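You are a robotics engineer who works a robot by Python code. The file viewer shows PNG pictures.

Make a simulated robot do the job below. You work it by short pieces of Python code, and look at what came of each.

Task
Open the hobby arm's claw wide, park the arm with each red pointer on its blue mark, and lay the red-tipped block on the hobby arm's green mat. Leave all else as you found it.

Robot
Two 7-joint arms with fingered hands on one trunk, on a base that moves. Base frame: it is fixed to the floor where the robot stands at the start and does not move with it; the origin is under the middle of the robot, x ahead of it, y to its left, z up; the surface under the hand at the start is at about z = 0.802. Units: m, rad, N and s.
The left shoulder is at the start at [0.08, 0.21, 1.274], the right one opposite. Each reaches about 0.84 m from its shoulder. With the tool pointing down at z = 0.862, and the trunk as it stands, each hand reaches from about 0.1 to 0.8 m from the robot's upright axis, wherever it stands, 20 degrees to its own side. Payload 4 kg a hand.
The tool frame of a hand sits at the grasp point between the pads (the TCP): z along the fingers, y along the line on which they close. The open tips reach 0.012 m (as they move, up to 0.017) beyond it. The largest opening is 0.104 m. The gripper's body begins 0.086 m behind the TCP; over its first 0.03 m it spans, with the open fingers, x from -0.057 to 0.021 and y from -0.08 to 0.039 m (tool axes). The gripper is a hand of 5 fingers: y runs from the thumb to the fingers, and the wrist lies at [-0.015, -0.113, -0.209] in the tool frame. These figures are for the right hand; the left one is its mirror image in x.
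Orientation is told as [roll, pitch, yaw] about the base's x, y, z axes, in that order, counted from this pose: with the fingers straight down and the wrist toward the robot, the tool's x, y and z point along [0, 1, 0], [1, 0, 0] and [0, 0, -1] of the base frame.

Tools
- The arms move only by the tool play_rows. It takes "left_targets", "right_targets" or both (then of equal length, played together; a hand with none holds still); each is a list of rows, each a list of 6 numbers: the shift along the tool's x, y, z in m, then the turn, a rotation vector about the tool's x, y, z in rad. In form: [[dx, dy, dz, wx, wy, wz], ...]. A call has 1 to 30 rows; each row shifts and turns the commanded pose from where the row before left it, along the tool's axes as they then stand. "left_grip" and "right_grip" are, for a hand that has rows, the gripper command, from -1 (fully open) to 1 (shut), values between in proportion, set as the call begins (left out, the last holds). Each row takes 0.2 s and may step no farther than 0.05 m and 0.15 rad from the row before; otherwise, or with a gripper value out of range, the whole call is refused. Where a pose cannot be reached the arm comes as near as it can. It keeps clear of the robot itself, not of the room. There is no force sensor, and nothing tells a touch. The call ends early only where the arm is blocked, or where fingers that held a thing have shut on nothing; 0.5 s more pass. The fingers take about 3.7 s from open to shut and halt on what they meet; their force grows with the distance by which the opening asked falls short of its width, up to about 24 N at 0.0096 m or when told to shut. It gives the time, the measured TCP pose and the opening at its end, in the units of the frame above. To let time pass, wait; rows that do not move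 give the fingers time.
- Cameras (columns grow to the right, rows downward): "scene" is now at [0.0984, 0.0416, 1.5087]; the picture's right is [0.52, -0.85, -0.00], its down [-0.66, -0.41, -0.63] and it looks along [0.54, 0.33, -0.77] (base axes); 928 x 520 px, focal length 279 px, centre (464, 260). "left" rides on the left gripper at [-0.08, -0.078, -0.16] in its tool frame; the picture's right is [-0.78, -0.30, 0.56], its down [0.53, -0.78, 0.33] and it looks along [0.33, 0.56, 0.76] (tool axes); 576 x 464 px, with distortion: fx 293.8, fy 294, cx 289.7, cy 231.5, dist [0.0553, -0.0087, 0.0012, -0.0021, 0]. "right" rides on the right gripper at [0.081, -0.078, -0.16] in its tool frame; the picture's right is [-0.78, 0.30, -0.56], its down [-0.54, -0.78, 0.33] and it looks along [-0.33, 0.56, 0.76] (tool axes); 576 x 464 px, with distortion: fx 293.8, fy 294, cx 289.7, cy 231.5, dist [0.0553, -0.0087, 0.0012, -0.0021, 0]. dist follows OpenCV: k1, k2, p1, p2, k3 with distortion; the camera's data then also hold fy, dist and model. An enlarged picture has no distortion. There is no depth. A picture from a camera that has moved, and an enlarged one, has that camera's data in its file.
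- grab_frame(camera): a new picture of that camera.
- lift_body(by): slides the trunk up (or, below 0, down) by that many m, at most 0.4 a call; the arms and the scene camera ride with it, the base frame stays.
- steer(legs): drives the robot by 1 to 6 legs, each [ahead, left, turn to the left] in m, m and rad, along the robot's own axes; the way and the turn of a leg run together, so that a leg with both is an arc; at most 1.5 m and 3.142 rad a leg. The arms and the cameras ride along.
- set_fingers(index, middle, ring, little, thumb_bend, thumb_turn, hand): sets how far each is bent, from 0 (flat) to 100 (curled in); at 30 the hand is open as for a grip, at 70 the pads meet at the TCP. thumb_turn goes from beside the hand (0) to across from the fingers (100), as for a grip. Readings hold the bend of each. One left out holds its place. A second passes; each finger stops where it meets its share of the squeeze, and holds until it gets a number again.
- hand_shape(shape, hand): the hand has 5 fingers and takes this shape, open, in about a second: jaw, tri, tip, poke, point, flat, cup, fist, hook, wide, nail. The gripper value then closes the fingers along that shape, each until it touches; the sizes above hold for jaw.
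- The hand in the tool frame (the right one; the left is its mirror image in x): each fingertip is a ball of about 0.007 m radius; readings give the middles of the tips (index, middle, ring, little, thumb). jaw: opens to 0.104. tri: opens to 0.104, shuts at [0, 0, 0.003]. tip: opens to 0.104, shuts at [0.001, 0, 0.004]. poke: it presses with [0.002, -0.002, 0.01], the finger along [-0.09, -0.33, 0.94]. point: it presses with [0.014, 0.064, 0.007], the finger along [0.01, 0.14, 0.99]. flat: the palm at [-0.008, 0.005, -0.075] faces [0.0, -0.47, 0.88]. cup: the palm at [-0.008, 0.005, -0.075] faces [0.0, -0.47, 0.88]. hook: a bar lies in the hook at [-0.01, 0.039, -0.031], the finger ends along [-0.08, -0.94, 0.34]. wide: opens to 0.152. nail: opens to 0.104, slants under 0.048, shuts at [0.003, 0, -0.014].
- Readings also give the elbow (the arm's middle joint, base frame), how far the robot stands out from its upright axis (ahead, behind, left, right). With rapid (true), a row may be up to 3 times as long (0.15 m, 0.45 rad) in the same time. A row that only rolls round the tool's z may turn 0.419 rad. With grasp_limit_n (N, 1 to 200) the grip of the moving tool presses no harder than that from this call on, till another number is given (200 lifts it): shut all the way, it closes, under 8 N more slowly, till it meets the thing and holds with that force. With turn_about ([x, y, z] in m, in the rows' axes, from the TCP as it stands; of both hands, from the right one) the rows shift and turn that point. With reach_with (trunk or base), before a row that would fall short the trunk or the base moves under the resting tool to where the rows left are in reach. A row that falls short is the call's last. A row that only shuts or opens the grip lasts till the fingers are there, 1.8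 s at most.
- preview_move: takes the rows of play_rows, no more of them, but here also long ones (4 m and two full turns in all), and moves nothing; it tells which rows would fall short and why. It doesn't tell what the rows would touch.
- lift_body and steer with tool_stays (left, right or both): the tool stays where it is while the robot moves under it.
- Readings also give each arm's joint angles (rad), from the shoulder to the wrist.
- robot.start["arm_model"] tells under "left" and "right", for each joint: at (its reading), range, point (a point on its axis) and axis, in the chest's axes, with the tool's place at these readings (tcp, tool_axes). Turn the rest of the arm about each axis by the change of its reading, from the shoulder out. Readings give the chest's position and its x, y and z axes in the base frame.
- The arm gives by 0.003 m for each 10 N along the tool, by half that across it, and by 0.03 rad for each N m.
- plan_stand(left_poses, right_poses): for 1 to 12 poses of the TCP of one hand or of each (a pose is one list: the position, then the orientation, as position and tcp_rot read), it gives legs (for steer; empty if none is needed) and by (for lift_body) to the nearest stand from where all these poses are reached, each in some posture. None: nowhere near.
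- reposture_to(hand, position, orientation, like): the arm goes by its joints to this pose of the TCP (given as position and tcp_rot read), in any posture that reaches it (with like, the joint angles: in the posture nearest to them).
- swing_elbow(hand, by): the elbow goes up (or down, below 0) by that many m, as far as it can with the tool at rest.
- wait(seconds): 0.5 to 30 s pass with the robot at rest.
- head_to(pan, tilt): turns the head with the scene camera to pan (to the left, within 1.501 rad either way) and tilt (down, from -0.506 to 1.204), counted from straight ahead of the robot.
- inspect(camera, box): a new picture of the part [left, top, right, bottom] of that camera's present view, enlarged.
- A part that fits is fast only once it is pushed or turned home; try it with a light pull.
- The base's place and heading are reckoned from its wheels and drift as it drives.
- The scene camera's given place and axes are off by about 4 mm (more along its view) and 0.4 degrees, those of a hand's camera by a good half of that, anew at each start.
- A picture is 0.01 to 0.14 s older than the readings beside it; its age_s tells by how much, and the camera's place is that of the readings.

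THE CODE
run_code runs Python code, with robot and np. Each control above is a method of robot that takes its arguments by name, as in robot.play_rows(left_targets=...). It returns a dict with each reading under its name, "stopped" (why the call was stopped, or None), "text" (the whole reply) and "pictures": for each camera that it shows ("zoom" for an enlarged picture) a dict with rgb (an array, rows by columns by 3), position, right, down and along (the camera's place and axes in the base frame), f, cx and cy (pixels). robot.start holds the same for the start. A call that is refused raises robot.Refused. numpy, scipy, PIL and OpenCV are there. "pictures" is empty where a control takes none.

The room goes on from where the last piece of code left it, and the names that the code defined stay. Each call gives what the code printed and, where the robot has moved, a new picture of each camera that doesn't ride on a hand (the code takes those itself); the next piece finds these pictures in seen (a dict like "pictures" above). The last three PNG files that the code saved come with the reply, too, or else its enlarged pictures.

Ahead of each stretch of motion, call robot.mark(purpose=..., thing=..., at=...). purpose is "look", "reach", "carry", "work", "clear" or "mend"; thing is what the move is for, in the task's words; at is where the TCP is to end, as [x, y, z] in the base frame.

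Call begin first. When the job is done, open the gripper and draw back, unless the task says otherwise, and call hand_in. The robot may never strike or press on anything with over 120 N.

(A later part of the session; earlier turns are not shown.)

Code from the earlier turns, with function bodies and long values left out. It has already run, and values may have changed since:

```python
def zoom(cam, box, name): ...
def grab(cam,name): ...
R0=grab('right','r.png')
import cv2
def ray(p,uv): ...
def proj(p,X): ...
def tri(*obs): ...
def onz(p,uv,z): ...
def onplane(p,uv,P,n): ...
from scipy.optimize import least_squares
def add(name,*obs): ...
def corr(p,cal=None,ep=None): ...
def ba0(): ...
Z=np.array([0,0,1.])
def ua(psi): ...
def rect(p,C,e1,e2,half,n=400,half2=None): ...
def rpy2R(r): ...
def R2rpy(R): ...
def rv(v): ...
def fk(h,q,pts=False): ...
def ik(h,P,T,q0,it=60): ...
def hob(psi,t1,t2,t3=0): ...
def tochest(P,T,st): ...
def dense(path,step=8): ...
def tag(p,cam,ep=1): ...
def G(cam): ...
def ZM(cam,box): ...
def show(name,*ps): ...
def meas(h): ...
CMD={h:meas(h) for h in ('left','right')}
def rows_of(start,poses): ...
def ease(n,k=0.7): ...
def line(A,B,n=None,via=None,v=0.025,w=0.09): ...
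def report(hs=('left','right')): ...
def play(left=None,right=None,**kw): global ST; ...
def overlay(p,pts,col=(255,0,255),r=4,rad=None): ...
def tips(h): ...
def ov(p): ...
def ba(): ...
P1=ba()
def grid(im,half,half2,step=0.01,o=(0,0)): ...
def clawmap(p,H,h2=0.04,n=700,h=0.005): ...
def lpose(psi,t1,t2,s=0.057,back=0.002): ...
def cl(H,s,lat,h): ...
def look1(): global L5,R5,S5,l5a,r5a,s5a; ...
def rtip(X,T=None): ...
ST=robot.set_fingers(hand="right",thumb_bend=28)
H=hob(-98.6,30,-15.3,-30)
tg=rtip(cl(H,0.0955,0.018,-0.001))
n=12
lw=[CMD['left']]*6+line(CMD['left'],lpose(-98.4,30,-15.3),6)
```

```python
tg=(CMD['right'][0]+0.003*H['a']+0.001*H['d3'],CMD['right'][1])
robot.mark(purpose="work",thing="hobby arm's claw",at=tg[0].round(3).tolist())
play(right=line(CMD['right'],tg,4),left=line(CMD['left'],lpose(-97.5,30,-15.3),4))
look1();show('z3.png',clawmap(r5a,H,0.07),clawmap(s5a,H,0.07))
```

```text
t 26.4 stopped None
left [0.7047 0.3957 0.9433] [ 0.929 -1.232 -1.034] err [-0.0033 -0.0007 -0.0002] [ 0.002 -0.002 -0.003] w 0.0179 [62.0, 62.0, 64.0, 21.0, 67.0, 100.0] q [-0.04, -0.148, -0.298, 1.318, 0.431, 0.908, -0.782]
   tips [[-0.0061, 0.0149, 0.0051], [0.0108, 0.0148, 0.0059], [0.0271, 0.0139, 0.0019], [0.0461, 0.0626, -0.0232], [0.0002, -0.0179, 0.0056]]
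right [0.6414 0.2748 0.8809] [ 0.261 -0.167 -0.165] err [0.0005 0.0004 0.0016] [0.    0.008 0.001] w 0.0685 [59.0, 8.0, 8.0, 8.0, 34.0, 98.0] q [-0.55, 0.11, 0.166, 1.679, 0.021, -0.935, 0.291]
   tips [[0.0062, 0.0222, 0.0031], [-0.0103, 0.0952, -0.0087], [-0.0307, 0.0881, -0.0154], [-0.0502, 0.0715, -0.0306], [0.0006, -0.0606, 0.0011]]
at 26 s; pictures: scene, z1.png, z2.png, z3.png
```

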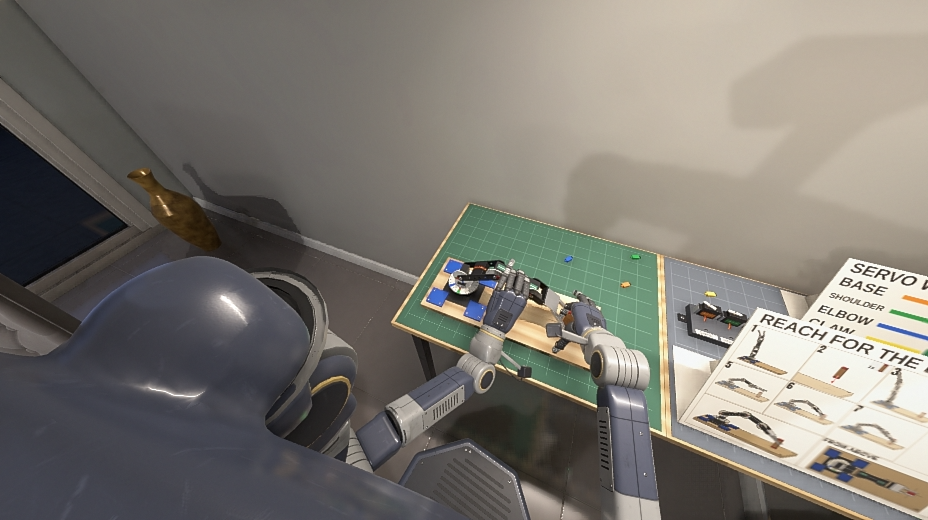

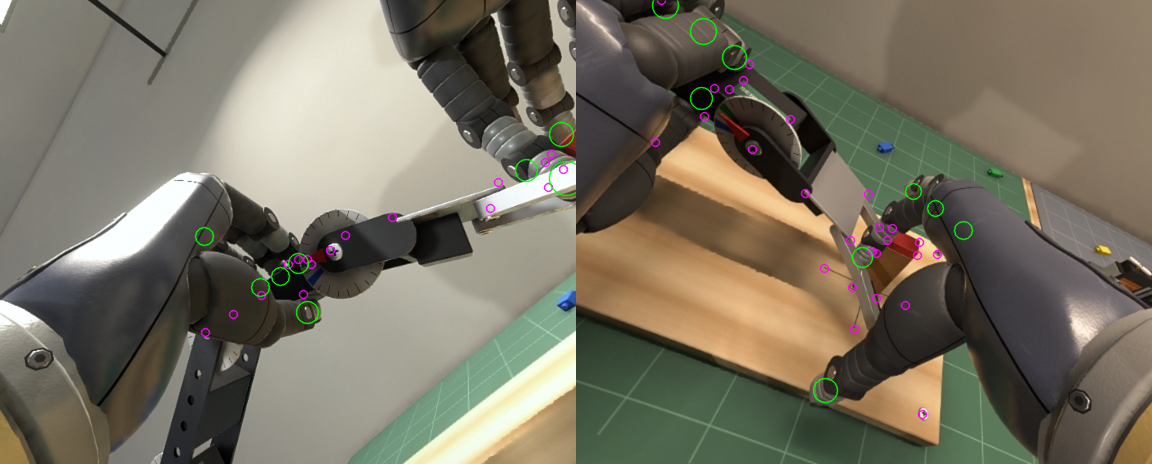

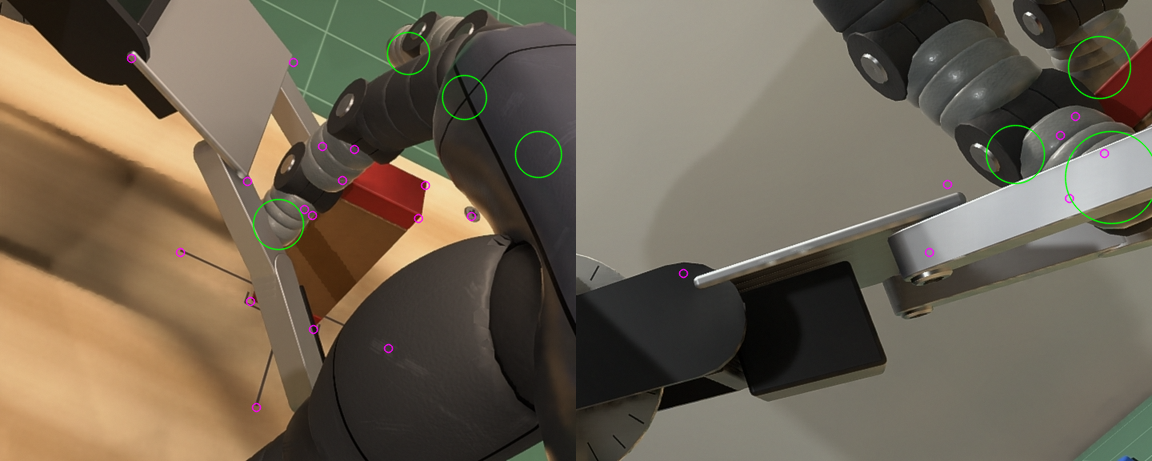

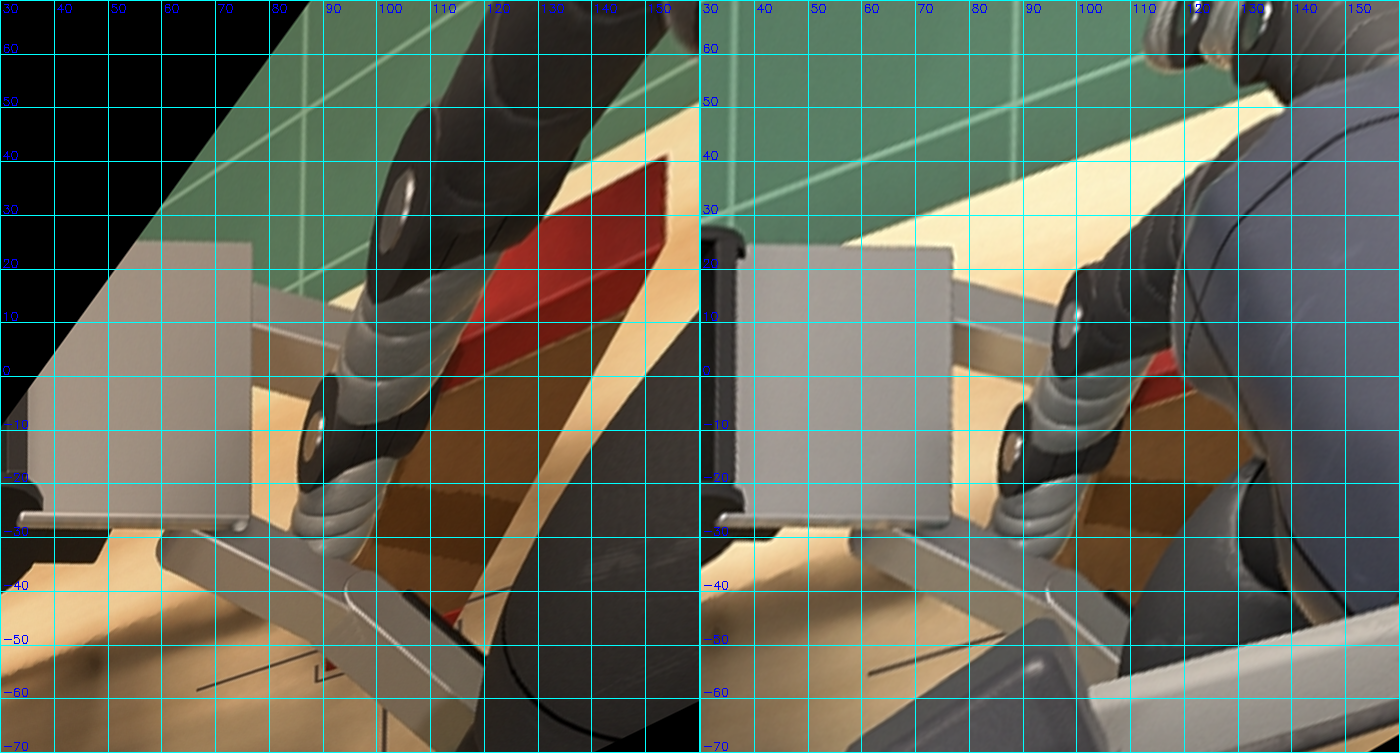

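```python
H=hob(-99.0,30,-15.3,-30)
IDX=np.array(ST['right_fingertips'][0])
X=tips('right')[0]-H['W'];print('ball now',X@H['d3'],X@H['a'],X@H['n3'])
tg=rtip(cl(H,0.111,0.040,-0.001));via=rtip(cl(H,0.106,0.030,-0.001))[0]
robot.mark(purpose="work",thing="hobby arm's claw",at=tg[0].round(3).tolist())
play(right=line(CMD['right'],tg,7,via=via));report(['left'])
look1();show('z3.png',clawmap(r5a,H,0.08),clawmap(s5a,H,0.08))
```

```text
ball now 0.0966847622642395 0.022718148406868557 -0.00048463552992978514
t 28.3 stopped None
right [0.6235 0.2655 0.8739] [ 0.262 -0.173 -0.168] err [0.0011 0.0003 0.0023] [ 0.     0.001 -0.002] w 0.0715 [55.0, 8.0, 8.0, 8.0, 34.0, 98.0] q [-0.536, 0.04, 0.173, 1.723, 0.054, -0.909, 0.265]
   tips [[0.0052, 0.0251, 0.0051], [-0.0103, 0.0952, -0.0087], [-0.0307, 0.0881, -0.0154], [-0.0502, 0.0715, -0.0306], [0.0006, -0.0606, 0.0011]]
t 28.3 stopped None
left [0.704  0.3951 0.9429] [ 0.93  -1.234 -1.038] err [-0.004  -0.0013 -0.0006] [ 0.001 -0.003 -0.006] w 0.0181 [64.0, 64.0, 65.0, 21.0, 67.0, 100.0] q [-0.04, -0.148, -0.302, 1.316, 0.433, 0.911, -0.782]
   tips [[-0.0065, 0.0137, 0.0044], [0.0105, 0.0139, 0.0052], [0.0286, 0.0127, 0.0012], [0.0461, 0.0626, -0.0232], [0.0026, -0.0189, 0.0051]]
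at 29 s; pictures: scene, z1.png, z2.png, z3.png
```

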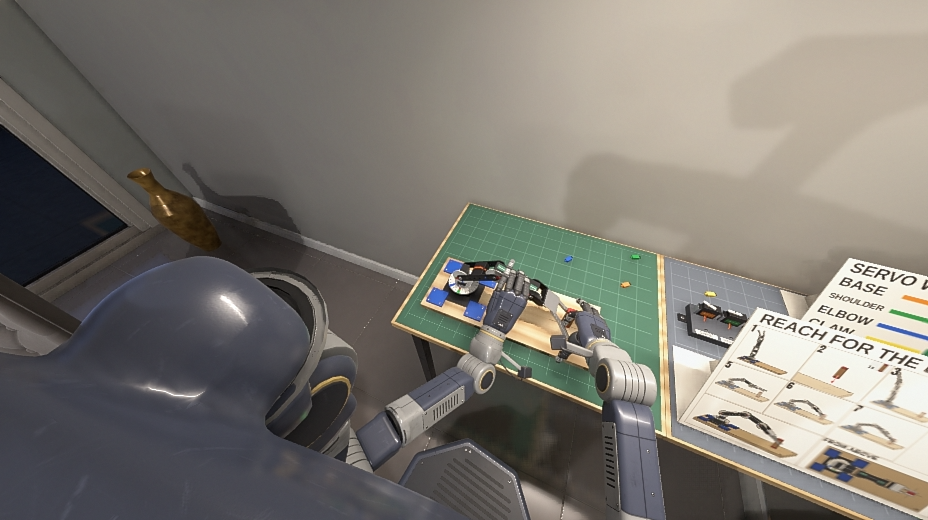

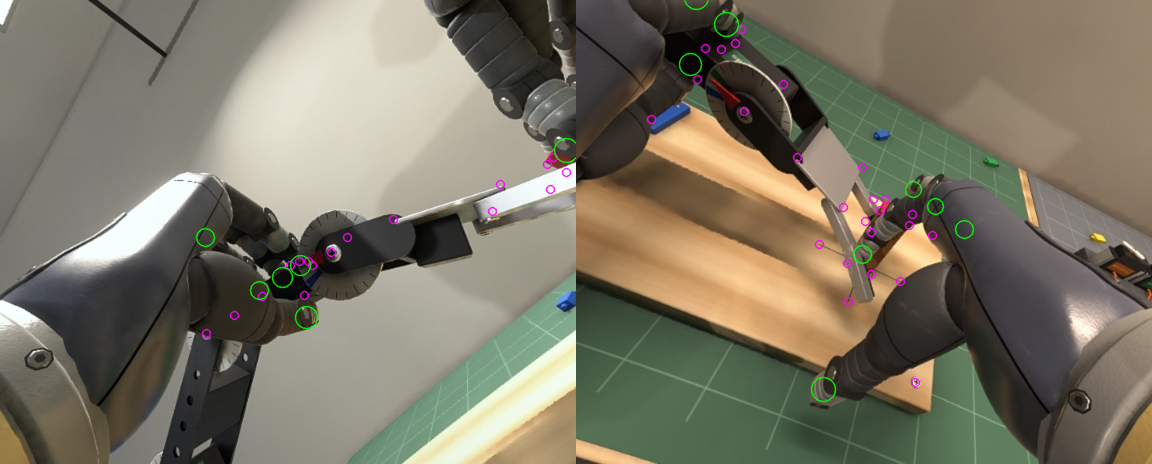

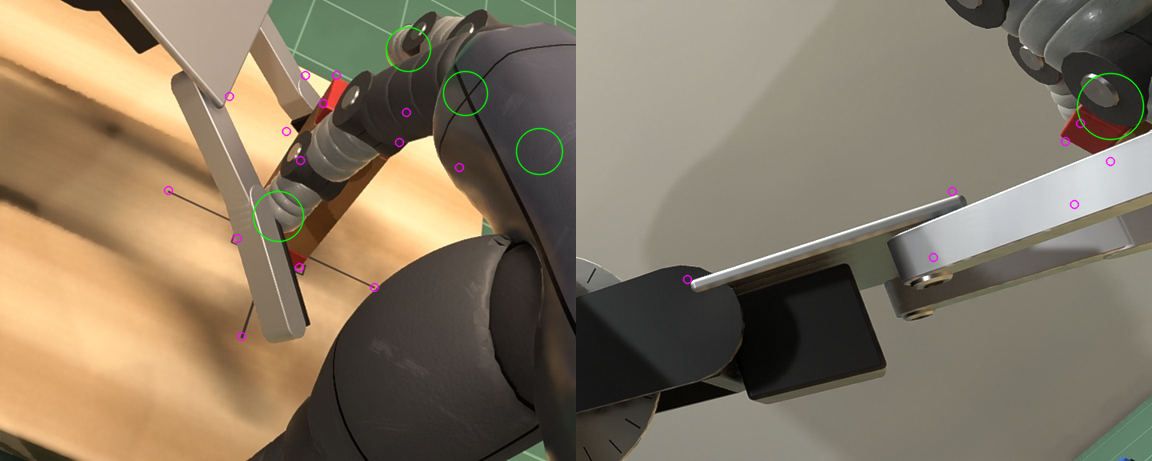

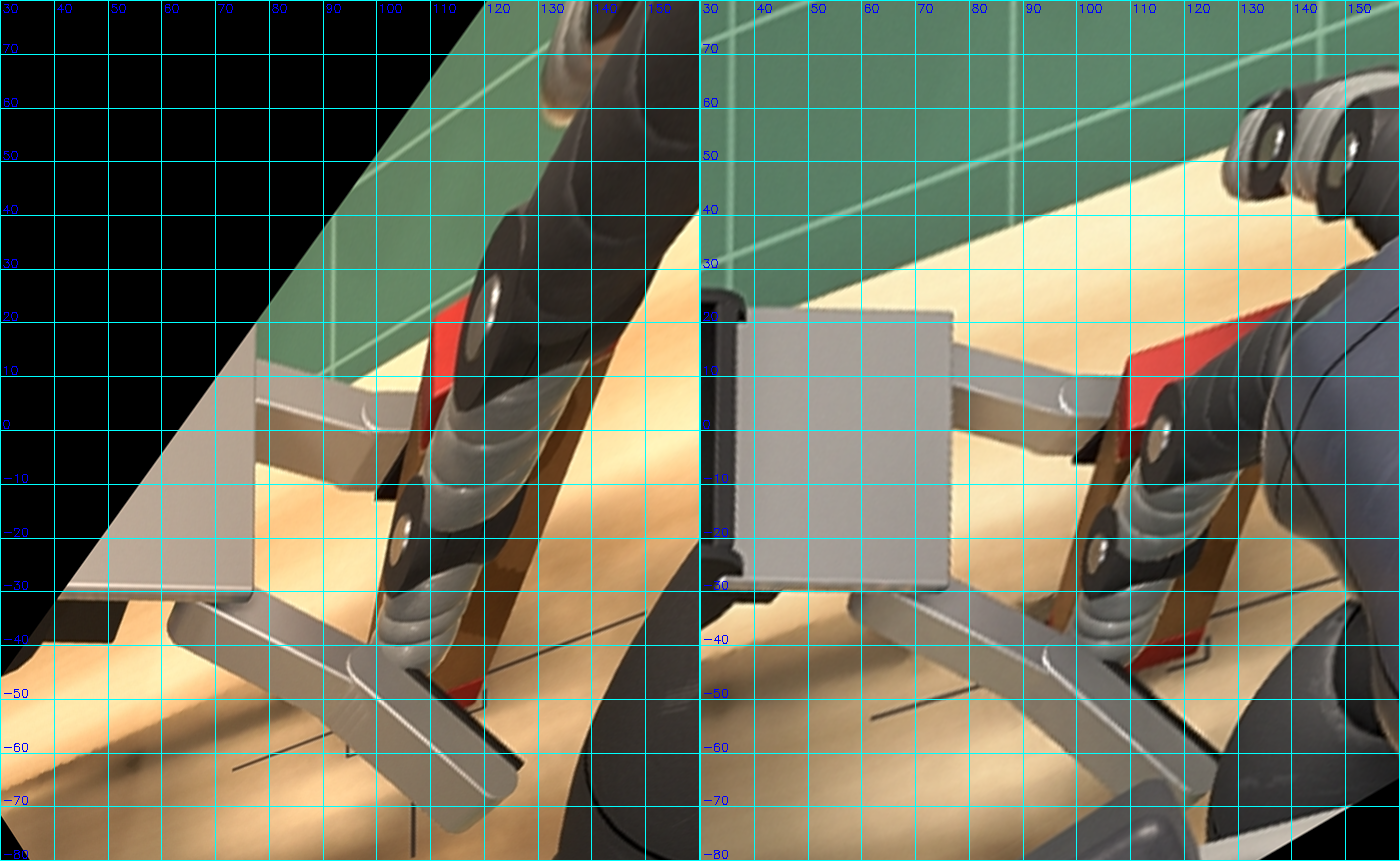

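```python
def minrot(T,e,m):
    v=T@e/np.linalg.norm(e);ax=np.cross(v,m);s=np.linalg.norm(ax)
    return rv(ax/s*np.arctan2(s,v@m))@T
EP_=np.array([0.006,0.023,0.0012]);PC=np.array([0.003,0,0.0037])
Hn=hob(-98,30,30,15)
TP=minrot(rpy2R([np.radians(35),0,np.radians(-8)]),EP_,-Hn['a']);print(R2rpy(TP))
rwait=(cl(Hn,0.124,-0.012,-0.001)-TP@PC-0.055*TP[:,2],TP);print(rwait[0])
A=CMD['right'];B=(A[0]+0.012*H['d3']+0.004*H['n3'],A[1])
w=[(A[0]+(B[0]-A[0])*s,A[1]) for s in (0.15,0.4,0.7,1.0)]+line(B,rwait,12,via=B[0]+0.11*Z+0.015*H['u'])
print(robot.preview_move(right_targets=rows_of(CMD['right'],w))['text'])
robot.mark(purpose="clear",thing="hobby arm's claw",at=rwait[0].round(3).tolist())
play(right=w);report(['left'])
look1();show('z3.png',ov(s5a),clawmap(s5a,H,0.08,n=500))
```

```text
[ 0.5984  0.1035 -0.3786]
[0.6909 0.2106 1.0853]
every row is in reach
right fingertips at the last pose, as now bent (base frame): [[0.72, 0.208, 1.083], [0.774, 0.164, 1.078], [0.76, 0.147, 1.073], [0.736, 0.131, 1.076], [0.635, 0.234, 1.092]]
t 32.9 stopped None
right [0.6923 0.2107 1.084 ] [ 0.599  0.101 -0.375] err [ 0.0014  0.0001 -0.0013] [-0.    -0.003  0.004] w 0.0721 [55.0, 8.0, 8.0, 8.0, 34.0, 98.0] q [-0.339, 0.735, 0.33, 1.658, 0.204, -1.709, 0.403]
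   tips [[0.0057, 0.0255, 0.0039], [-0.0103, 0.0952, -0.0087], [-0.0307, 0.0881, -0.0154], [-0.0502, 0.0715, -0.0306], [0.0006, -0.0606, 0.0011]]
t 32.9 stopped None
left [0.7049 0.3953 0.9421] [ 0.932 -1.229 -1.035] err [-0.0031 -0.0011 -0.0014] [ 0.005 -0.001 -0.001] w 0.0181 [62.0, 63.0, 64.0, 21.0, 69.0, 100.0] q [-0.04, -0.145, -0.3, 1.312, 0.433, 0.911, -0.782]
   tips [[-0.0059, 0.0154, 0.0048], [0.0114, 0.0147, 0.0049], [0.0283, 0.0137, 0.002], [0.0461, 0.0626, -0.0232], [0.0019, -0.0171, 0.0054]]
at 33 s; pictures: scene, z1.png, z2.png, z3.png
```

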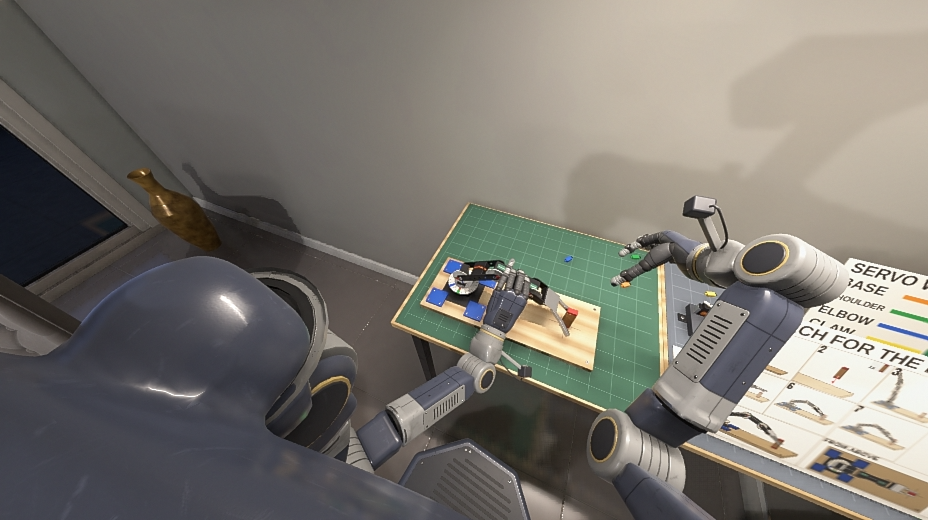

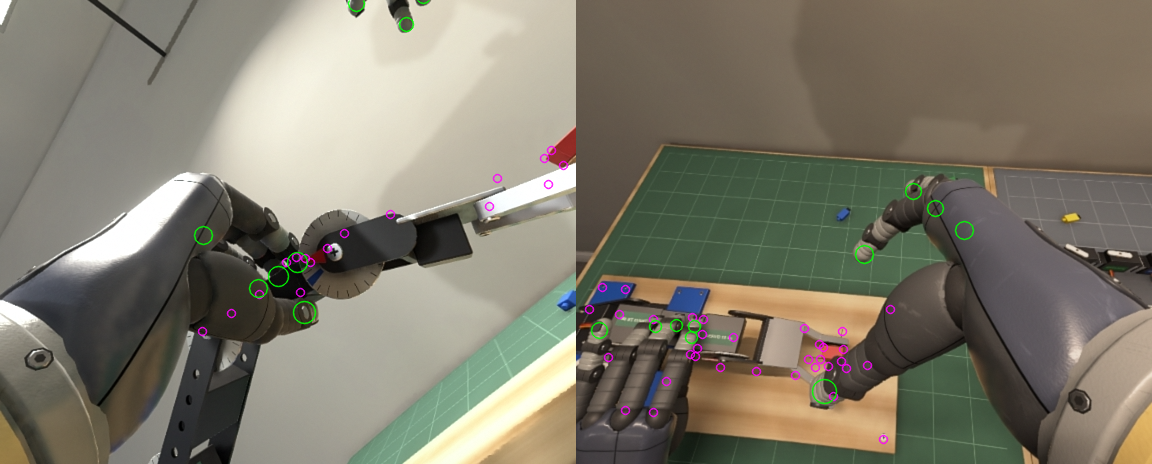

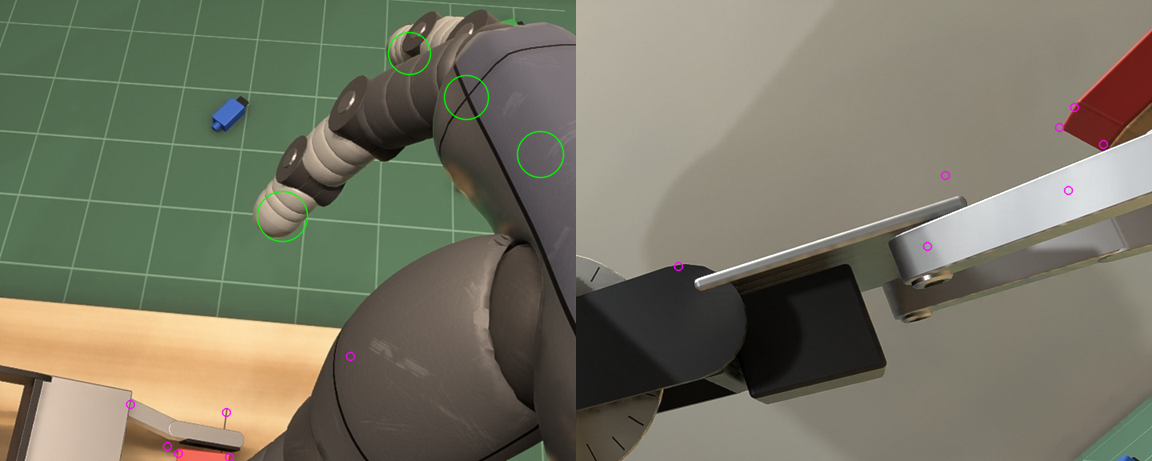

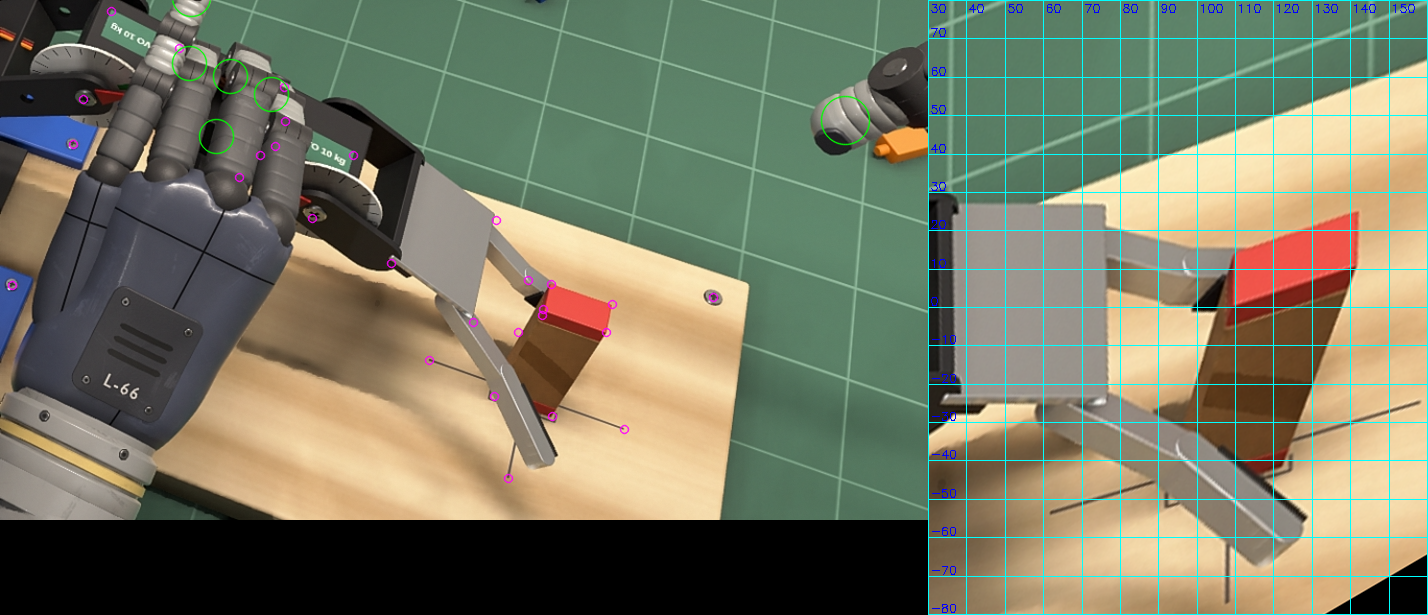

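```python
def lpath(c0,c1,n,k=0.7):
    c0=np.array(c0,float);c1=np.array(c1,float);return [lpose(*(c0+(c1-c0)*s)) for s in ease(n,k)]
LC=(-97.5,30,-15.3);LC2=(-98.8,30,30)
w=lpath(LC,LC2,16);LC=LC2
robot.mark(purpose="work",thing="hobby arm's elbow pointer",at=w[-1][0].round(3).tolist())
play(left=w)
def model_pts(H):
    return [H[k]+0.0256*H['a'] for k in 'SEW']+[cl(H,0.0775,0.0252,0.0063),cl(H,0.0775,-0.0252,0.0063),cl(H,0.0346,0.0252,0.0063),cl(H,0.135,-0.0125,0.0035)]
def ovm(p,H): return overlay(overlay(p,model_pts(H)+[P1[k] for k in P1 if k.startswith(('blue','B_'))]),tips('left')+tips('right'),(0,255,0),rad=0.007)
Hn=hob(-99,30,30,15.3)
S6=G('scene');L6=G('left');R6=G('right');s6a=ZM('scene',[435,235,620,340]);l6a=ZM('left',[270,170,440,310])
show('z1.png',ovm(L6,Hn),ovm(R6,Hn));show('z2.png',ovm(s6a,Hn),ovm(l6a,Hn))
```

```text
t 36.6 stopped None
left [0.7056 0.4037 0.9876] [-1.232 -1.031  1.025] err [-0.      0.0009  0.0006] [ 0.016 -0.014  0.004] w 0.0204 [70.0, 65.0, 62.0, 21.0, 66.0, 100.0] q [-0.061, -0.105, -0.428, 1.408, 0.901, 1.086, -0.463]
   tips [[-0.0061, 0.0077, 0.0028], [0.0101, 0.0121, 0.0051], [0.0267, 0.0166, 0.0026], [0.0461, 0.0626, -0.0232], [0.0061, -0.0252, 0.0046]]
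at 37 s; pictures: scene, z1.png, z2.png
```

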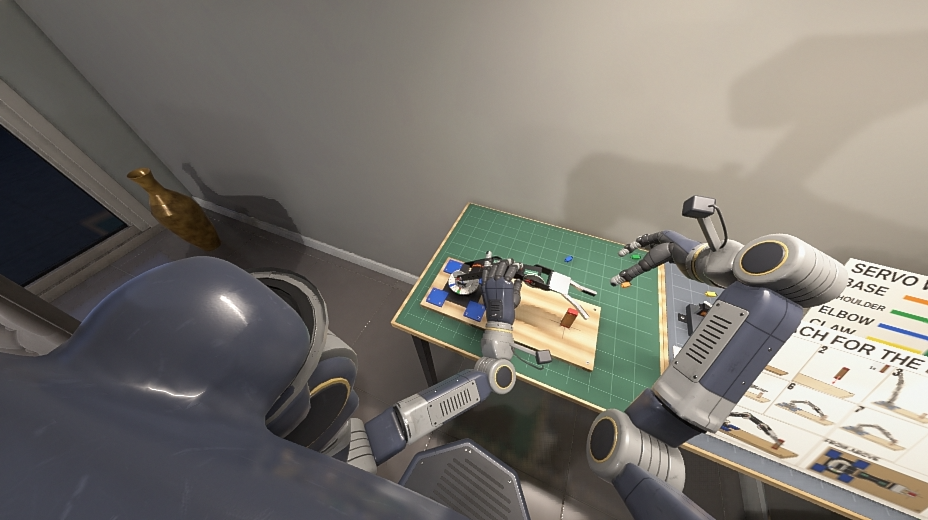

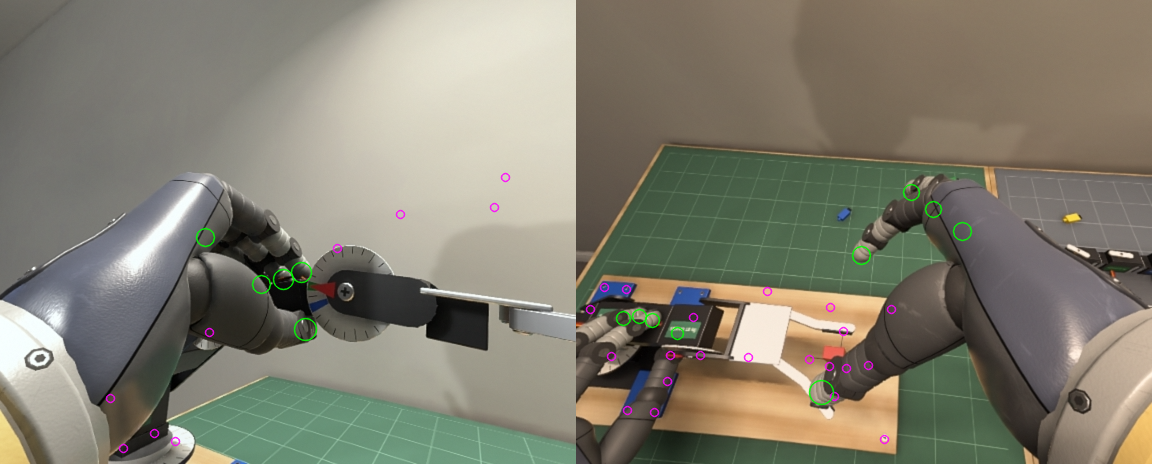

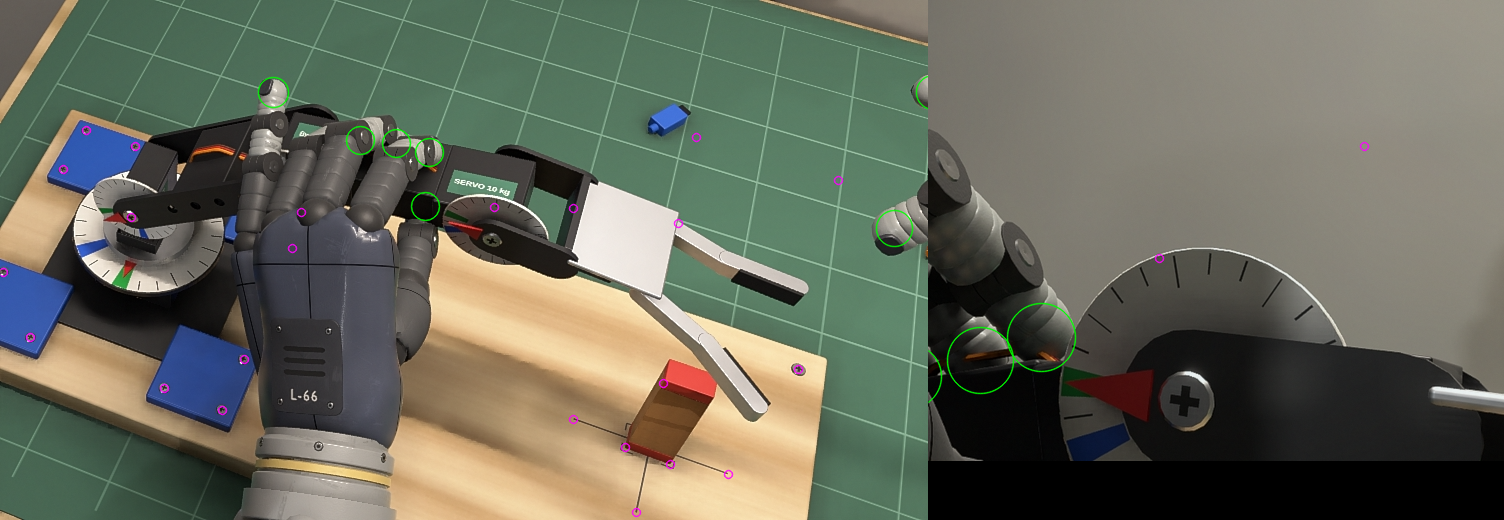

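```python
def named(H):
    return dict(zip(('sh','el','wr','pnf','pff','pnb','ftip'),model_pts(H)))
def fit(obs,x0):
    def f(x):
        N=named(hob(*x));r=[]
        for p,n,uv in obs:
            q=corr(p);r.append((proj(q,N[n])[0]-uv)/q['f']*np.linalg.norm(N[n]-q['position'])*1000)
        return np.concatenate(r)
    s=least_squares(f,x0,loss='soft_l1');x=s.x
    print('psi,t1,t2,t3',x.round(1),'elbow',round(x[2]-x[1],1),'wrist',round(x[3]-x[2],1),'res mm',s.fun.round(1),'sd',np.sqrt(np.diag(np.linalg.pinv(s.jac.T@s.jac))).round(1))
    return x
X6=fit([(s6a,'wr',(491,240)),(s6a,'pnf',(660,294)),(s6a,'pff',(679,213)),(s6a,'pnb',(569,261)),(s6a,'ftip',(801,288)),(L6,'wr',(345,291)),(L6,'pnb',(421,290)),(L6,'pnf',(552,306)),(R6,'pnf',(207,363)),(R6,'pff',(212,308))],[-99,38,10,-5])
H6=hob(*X6)
show('z1.png',ovm(ZM('left',[170,170,420,420]),H6),ovm(ZM('right',[0,270,200,440]),H6));show('z2.png',ovm(ZM('scene',[440,245,560,320]),H6))
```

```text
psi,t1,t2,t3 [-99.   38.2   8.3  -6.3] elbow -29.9 wrist -14.5 res mm [ 0.6 -0.5  1.5  1.1  0.8 -0.8  0.5 -0.6 -2.1 -2.7 -0.1  0.9 -0.1 -0.1 -0.4  0.6 -4.9  2.9  3.3  0.5] sd [0.2 0.4 0.8 0.9]
at 37 s; pictures: z1.png, z2.png
```

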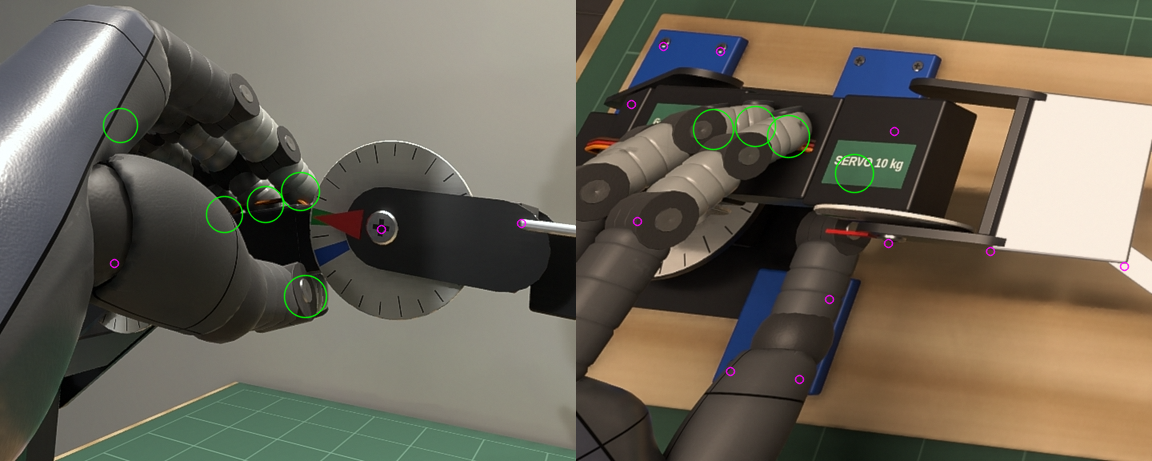

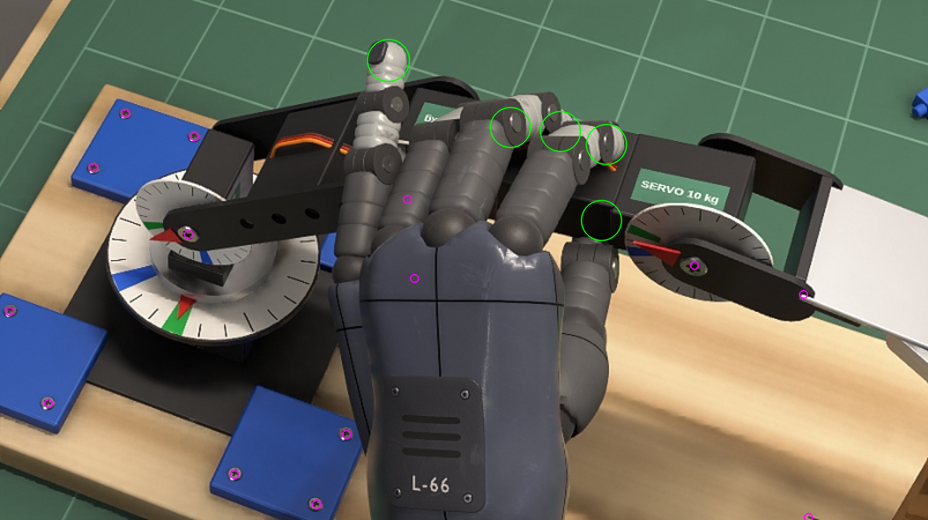

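```python
TP=rpy2R([np.radians(38),0,np.radians(-9)])
pin=cl(H6,0.122,-0.0115,-0.002)
robot.mark(purpose="reach",thing="hobby arm's claw",at=pin.round(3).tolist())
ST=robot.hand_shape(shape="tip",hand="right");report(['right'])
PC=np.array([0.001,0,0.004])
def rpin(X,roll,back=0):
    Hh=hob(*X);T=rpy2R([np.radians(roll),0,np.radians(X[0]+90)])
    return cl(Hh,0.122,-0.0115,-0.002)-T@PC-back*T[:,2],T
w=line(CMD['right'],rpin(X6,38,0.03),9)
Xe=np.array([-99,38.2,38.2,54.2])
print(robot.preview_move(right_targets=rows_of(CMD['right'],w+[rpin(X6+(Xe-X6)*s,38-13*s) for s in np.linspace(0,1,8)]))['text'])
play(right=w,right_grip=0.2)
S7=G('scene');L7=G('left');R7=G('right');s7a=ZM('scene',[520,245,640,325]);r7a=ZM('right',[170,180,370,380])
show('z1.png',ovm(L7,H6),ovm(R7,H6));show('z2.png',ovm(s7a,H6),ovm(r7a,H6))
```

```text
t 37.5 stopped None
right [0.6923 0.2129 1.0843] [ 0.597  0.101 -0.375] err [ 0.0014  0.0023 -0.001 ] [-0.002 -0.002  0.004] w 0.0969 [31.0, 92.0, 93.0, 92.0, 34.0, 97.0] q [-0.34, 0.735, 0.33, 1.66, 0.202, -1.709, 0.407]
   tips [[-0.0002, 0.0567, 0.0022], [-0.009, -0.0032, -0.0451], [-0.0246, -0.0068, -0.0511], [-0.0368, -0.0082, -0.0558], [-0.0001, -0.0591, 0.0019]]
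every row is in reach
right fingertips at the last pose, as now bent (base frame): [[0.76, 0.3, 1.131], [0.696, 0.28, 1.172], [0.689, 0.264, 1.172], [0.686, 0.251, 1.171], [0.645, 0.318, 1.133]]
t 40.1 stopped None
right [0.6906 0.2207 0.9955] [ 0.663  0.006 -0.156] err [ 0.0008  0.0009 -0.0002] [0.001 0.006 0.001] w 0.0426 [54.0, 93.0, 95.0, 96.0, 54.0, 100.0] q [-0.311, 0.529, 0.387, 1.534, 0.483, -1.45, 0.073]
   tips [[0.0003, 0.028, 0.0043], [-0.0088, -0.004, -0.0473], [-0.026, -0.0067, -0.0548], [-0.0357, -0.0074, -0.0619], [-0.0003, -0.0296, 0.0032]]
at 40 s; pictures: scene, z1.png, z2.png
```

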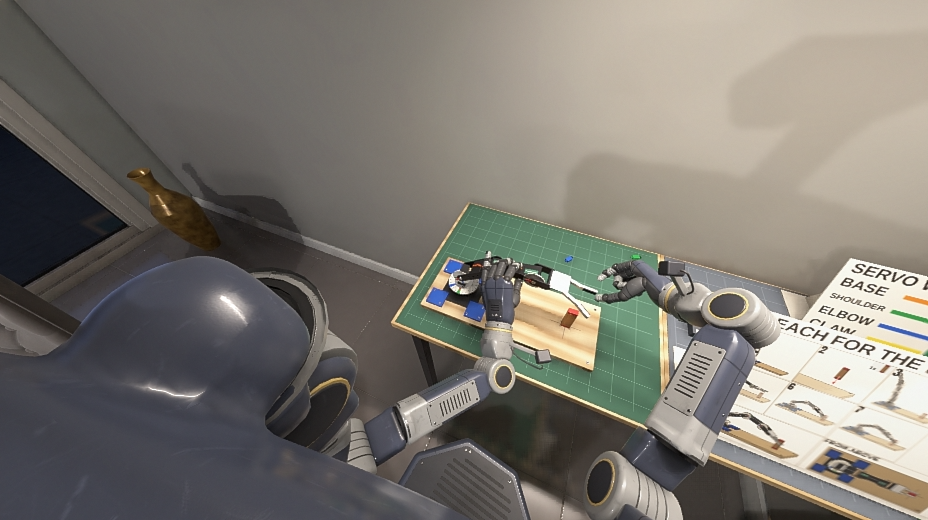

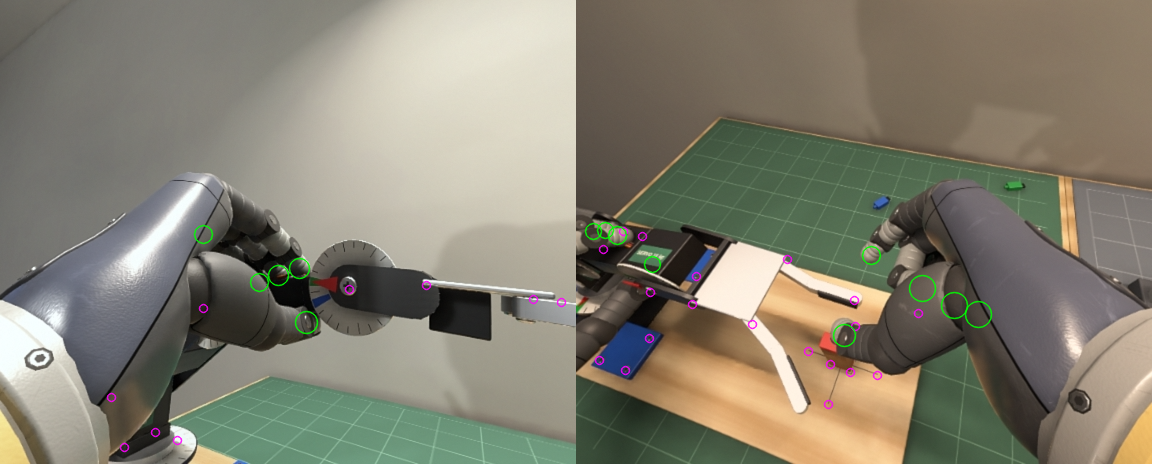

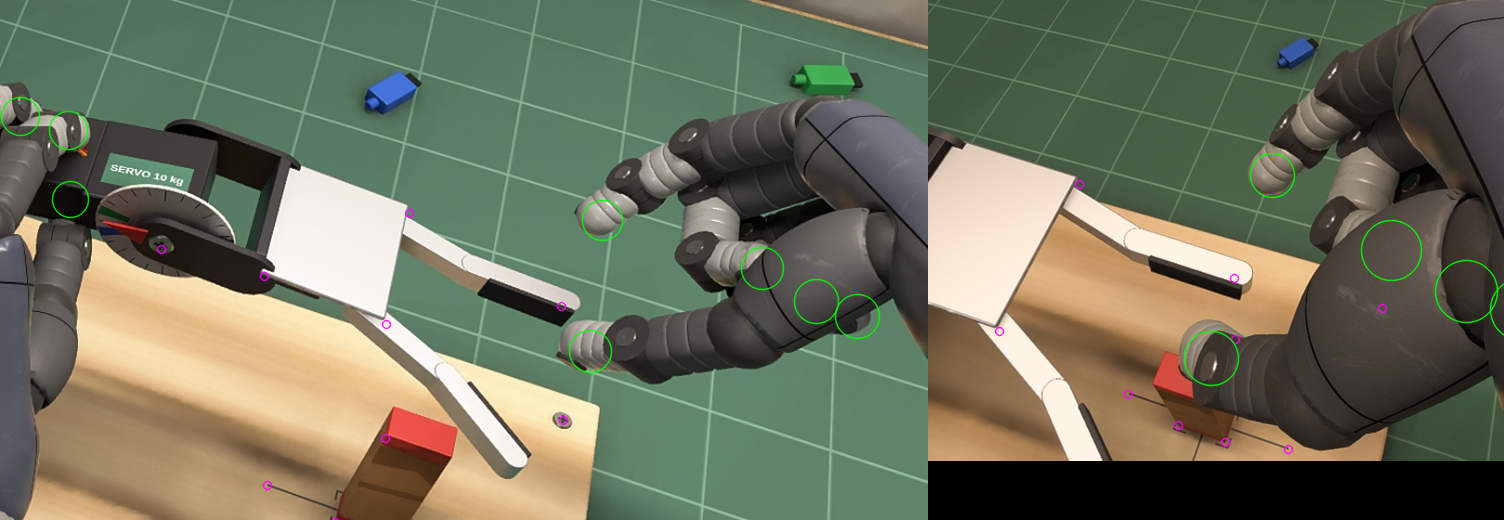

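```python
X7=fit([(s7a,'wr',(160,244)),(s7a,'pnf',(384,316)),(s7a,'pff',(407,205)),(s7a,'pnb',(263,270)),(L7,'wr',(348,285)),(L7,'pnb',(424,281)),(L7,'pnf',(554,295)),(r7a,'pnf',(71,325)),(r7a,'pff',(148,177))],X6)
H7=hob(*X7);F=tri((corr(s7a),(571,301)),(corr(r7a),(313,273)));print(F,named(H7)['ftip'])
X=F[0]-H7['W'];print(X@H7['d3'],X@H7['a'],X@H7['n3']);report(['left'])
show('z1.png',clawmap(r7a,H7,0.05,h=0.0035),clawmap(s7a,H7,0.05,h=0.0035))
```

```text
psi,t1,t2,t3 [-98.7  39.1   8.5  -5.9] elbow -30.6 wrist -14.5 res mm [ 0.1 -0.3  0.4  0.3  0.2  0.2 -0.1 -0.1 -0.3  0.2 -0.1  0.   0.6  0.4 -1.1 -0.6 -0.2 -0.4] sd [0.1 0.4 0.6 0.7]
(array([0.6927, 0.2255, 0.9767]), [0.0001, 0.0001]) [0.6938 0.2286 0.9761]
0.1381867345148893 -0.011847906842458717 0.004457115700371259
t 40.1 stopped None
left [0.7061 0.4078 0.9872] [-1.228 -1.033  1.027] err [0.0005 0.005  0.0002] [ 0.018 -0.013  0.009] w 0.0187 [70.0, 64.0, 61.0, 21.0, 66.0, 100.0] q [-0.059, -0.106, -0.426, 1.408, 0.899, 1.084, -0.461]
   tips [[-0.007, 0.009, 0.0028], [0.0111, 0.0142, 0.0051], [0.027, 0.0169, 0.0034], [0.0461, 0.0626, -0.0232], [0.0031, -0.0241, 0.006]]
at 40 s; pictures: z1.png
```

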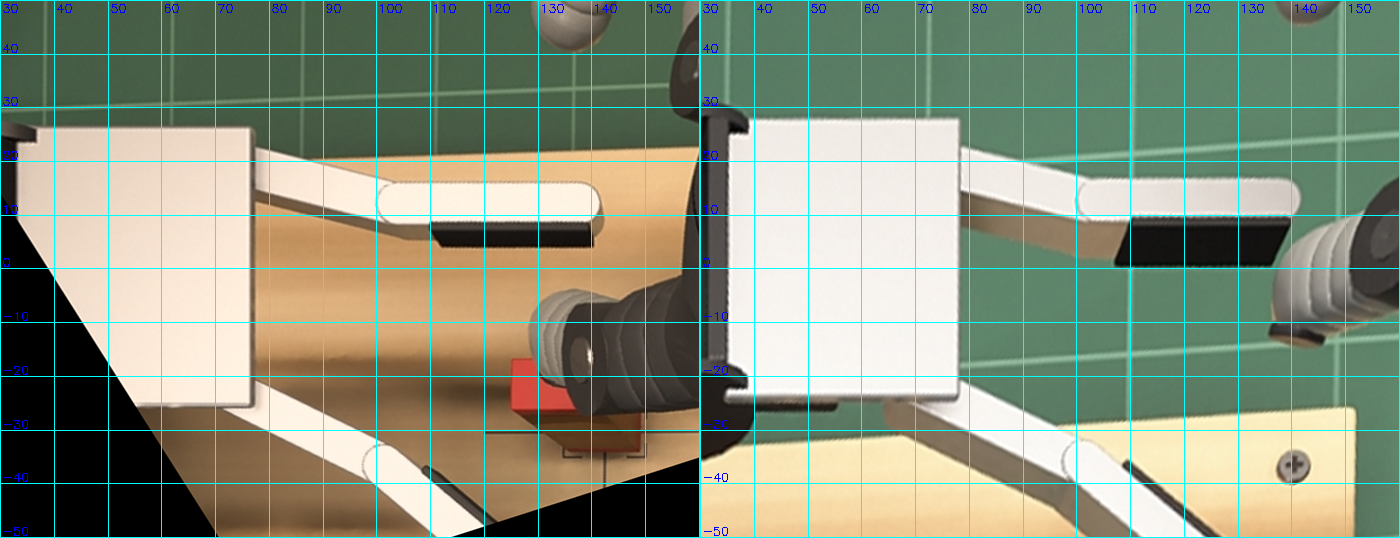

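```python
PC=np.array([0.0005,-0.0005,0.004])
def rpin(X,roll,back=0):
    Hh=hob(*X);T=rpy2R([np.radians(roll),0,np.radians(X[0]+90)])
    return cl(Hh,0.127,-0.0117,-0.001)-T@PC-back*T[:,2],T
play(right=line(CMD['right'],rpin(X7,38),5),right_grip=0.5)
play(right=[CMD['right']]*2,right_grip=1.0,grasp_limit_n=16)
S7=G('scene');L7=G('left');R7=G('right');s7a=ZM('scene',[520,245,640,325]);r7a=ZM('right',[220,220,340,340])
show('z1.png',ovm(L7,H7),ovm(R7,H7));show('z2.png',ovm(s7a,H7),ovm(r7a,H7))
for i in (0,4):
    X=tips('right')[i]-H7['W'];print(np.array([X@H7['d3'],X@H7['a'],X@H7['n3']]))
```

```text
t 42.4 stopped None
right [0.6941 0.2344 0.9746] [ 0.661  0.007 -0.155] err [-0.0002  0.0002 -0.0007] [-0.001  0.007 -0.003] w 0.0284 [60.0, 93.0, 95.0, 96.0, 59.0, 100.0] q [-0.34, 0.492, 0.38, 1.508, 0.487, -1.375, 0.07]
   tips [[-0.0002, 0.0195, 0.0044], [-0.008, -0.0037, -0.0471], [-0.025, -0.0076, -0.056], [-0.0364, -0.0074, -0.062], [0.0007, -0.0216, 0.0026]]
t 44.5 stopped None
right [0.6941 0.2346 0.9746] [ 0.661  0.007 -0.155] err [-0.0002  0.0004 -0.0007] [-0.001  0.007 -0.003] w 0.0066 [70.0, 98.0, 100.0, 100.0, 67.0, 100.0] q [-0.34, 0.492, 0.38, 1.508, 0.485, -1.375, 0.072]
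   tips [[0.0011, 0.0079, 0.0031], [-0.0079, -0.0028, -0.0541], [-0.0255, -0.0069, -0.0632], [-0.0358, -0.0059, -0.0677], [-0.0001, -0.0103, 0.0034]]
[ 0.1267 -0.0198 -0.0007]
[ 0.1275 -0.0016 -0.0015]
at 44 s; pictures: scene, z1.png, z2.png
```

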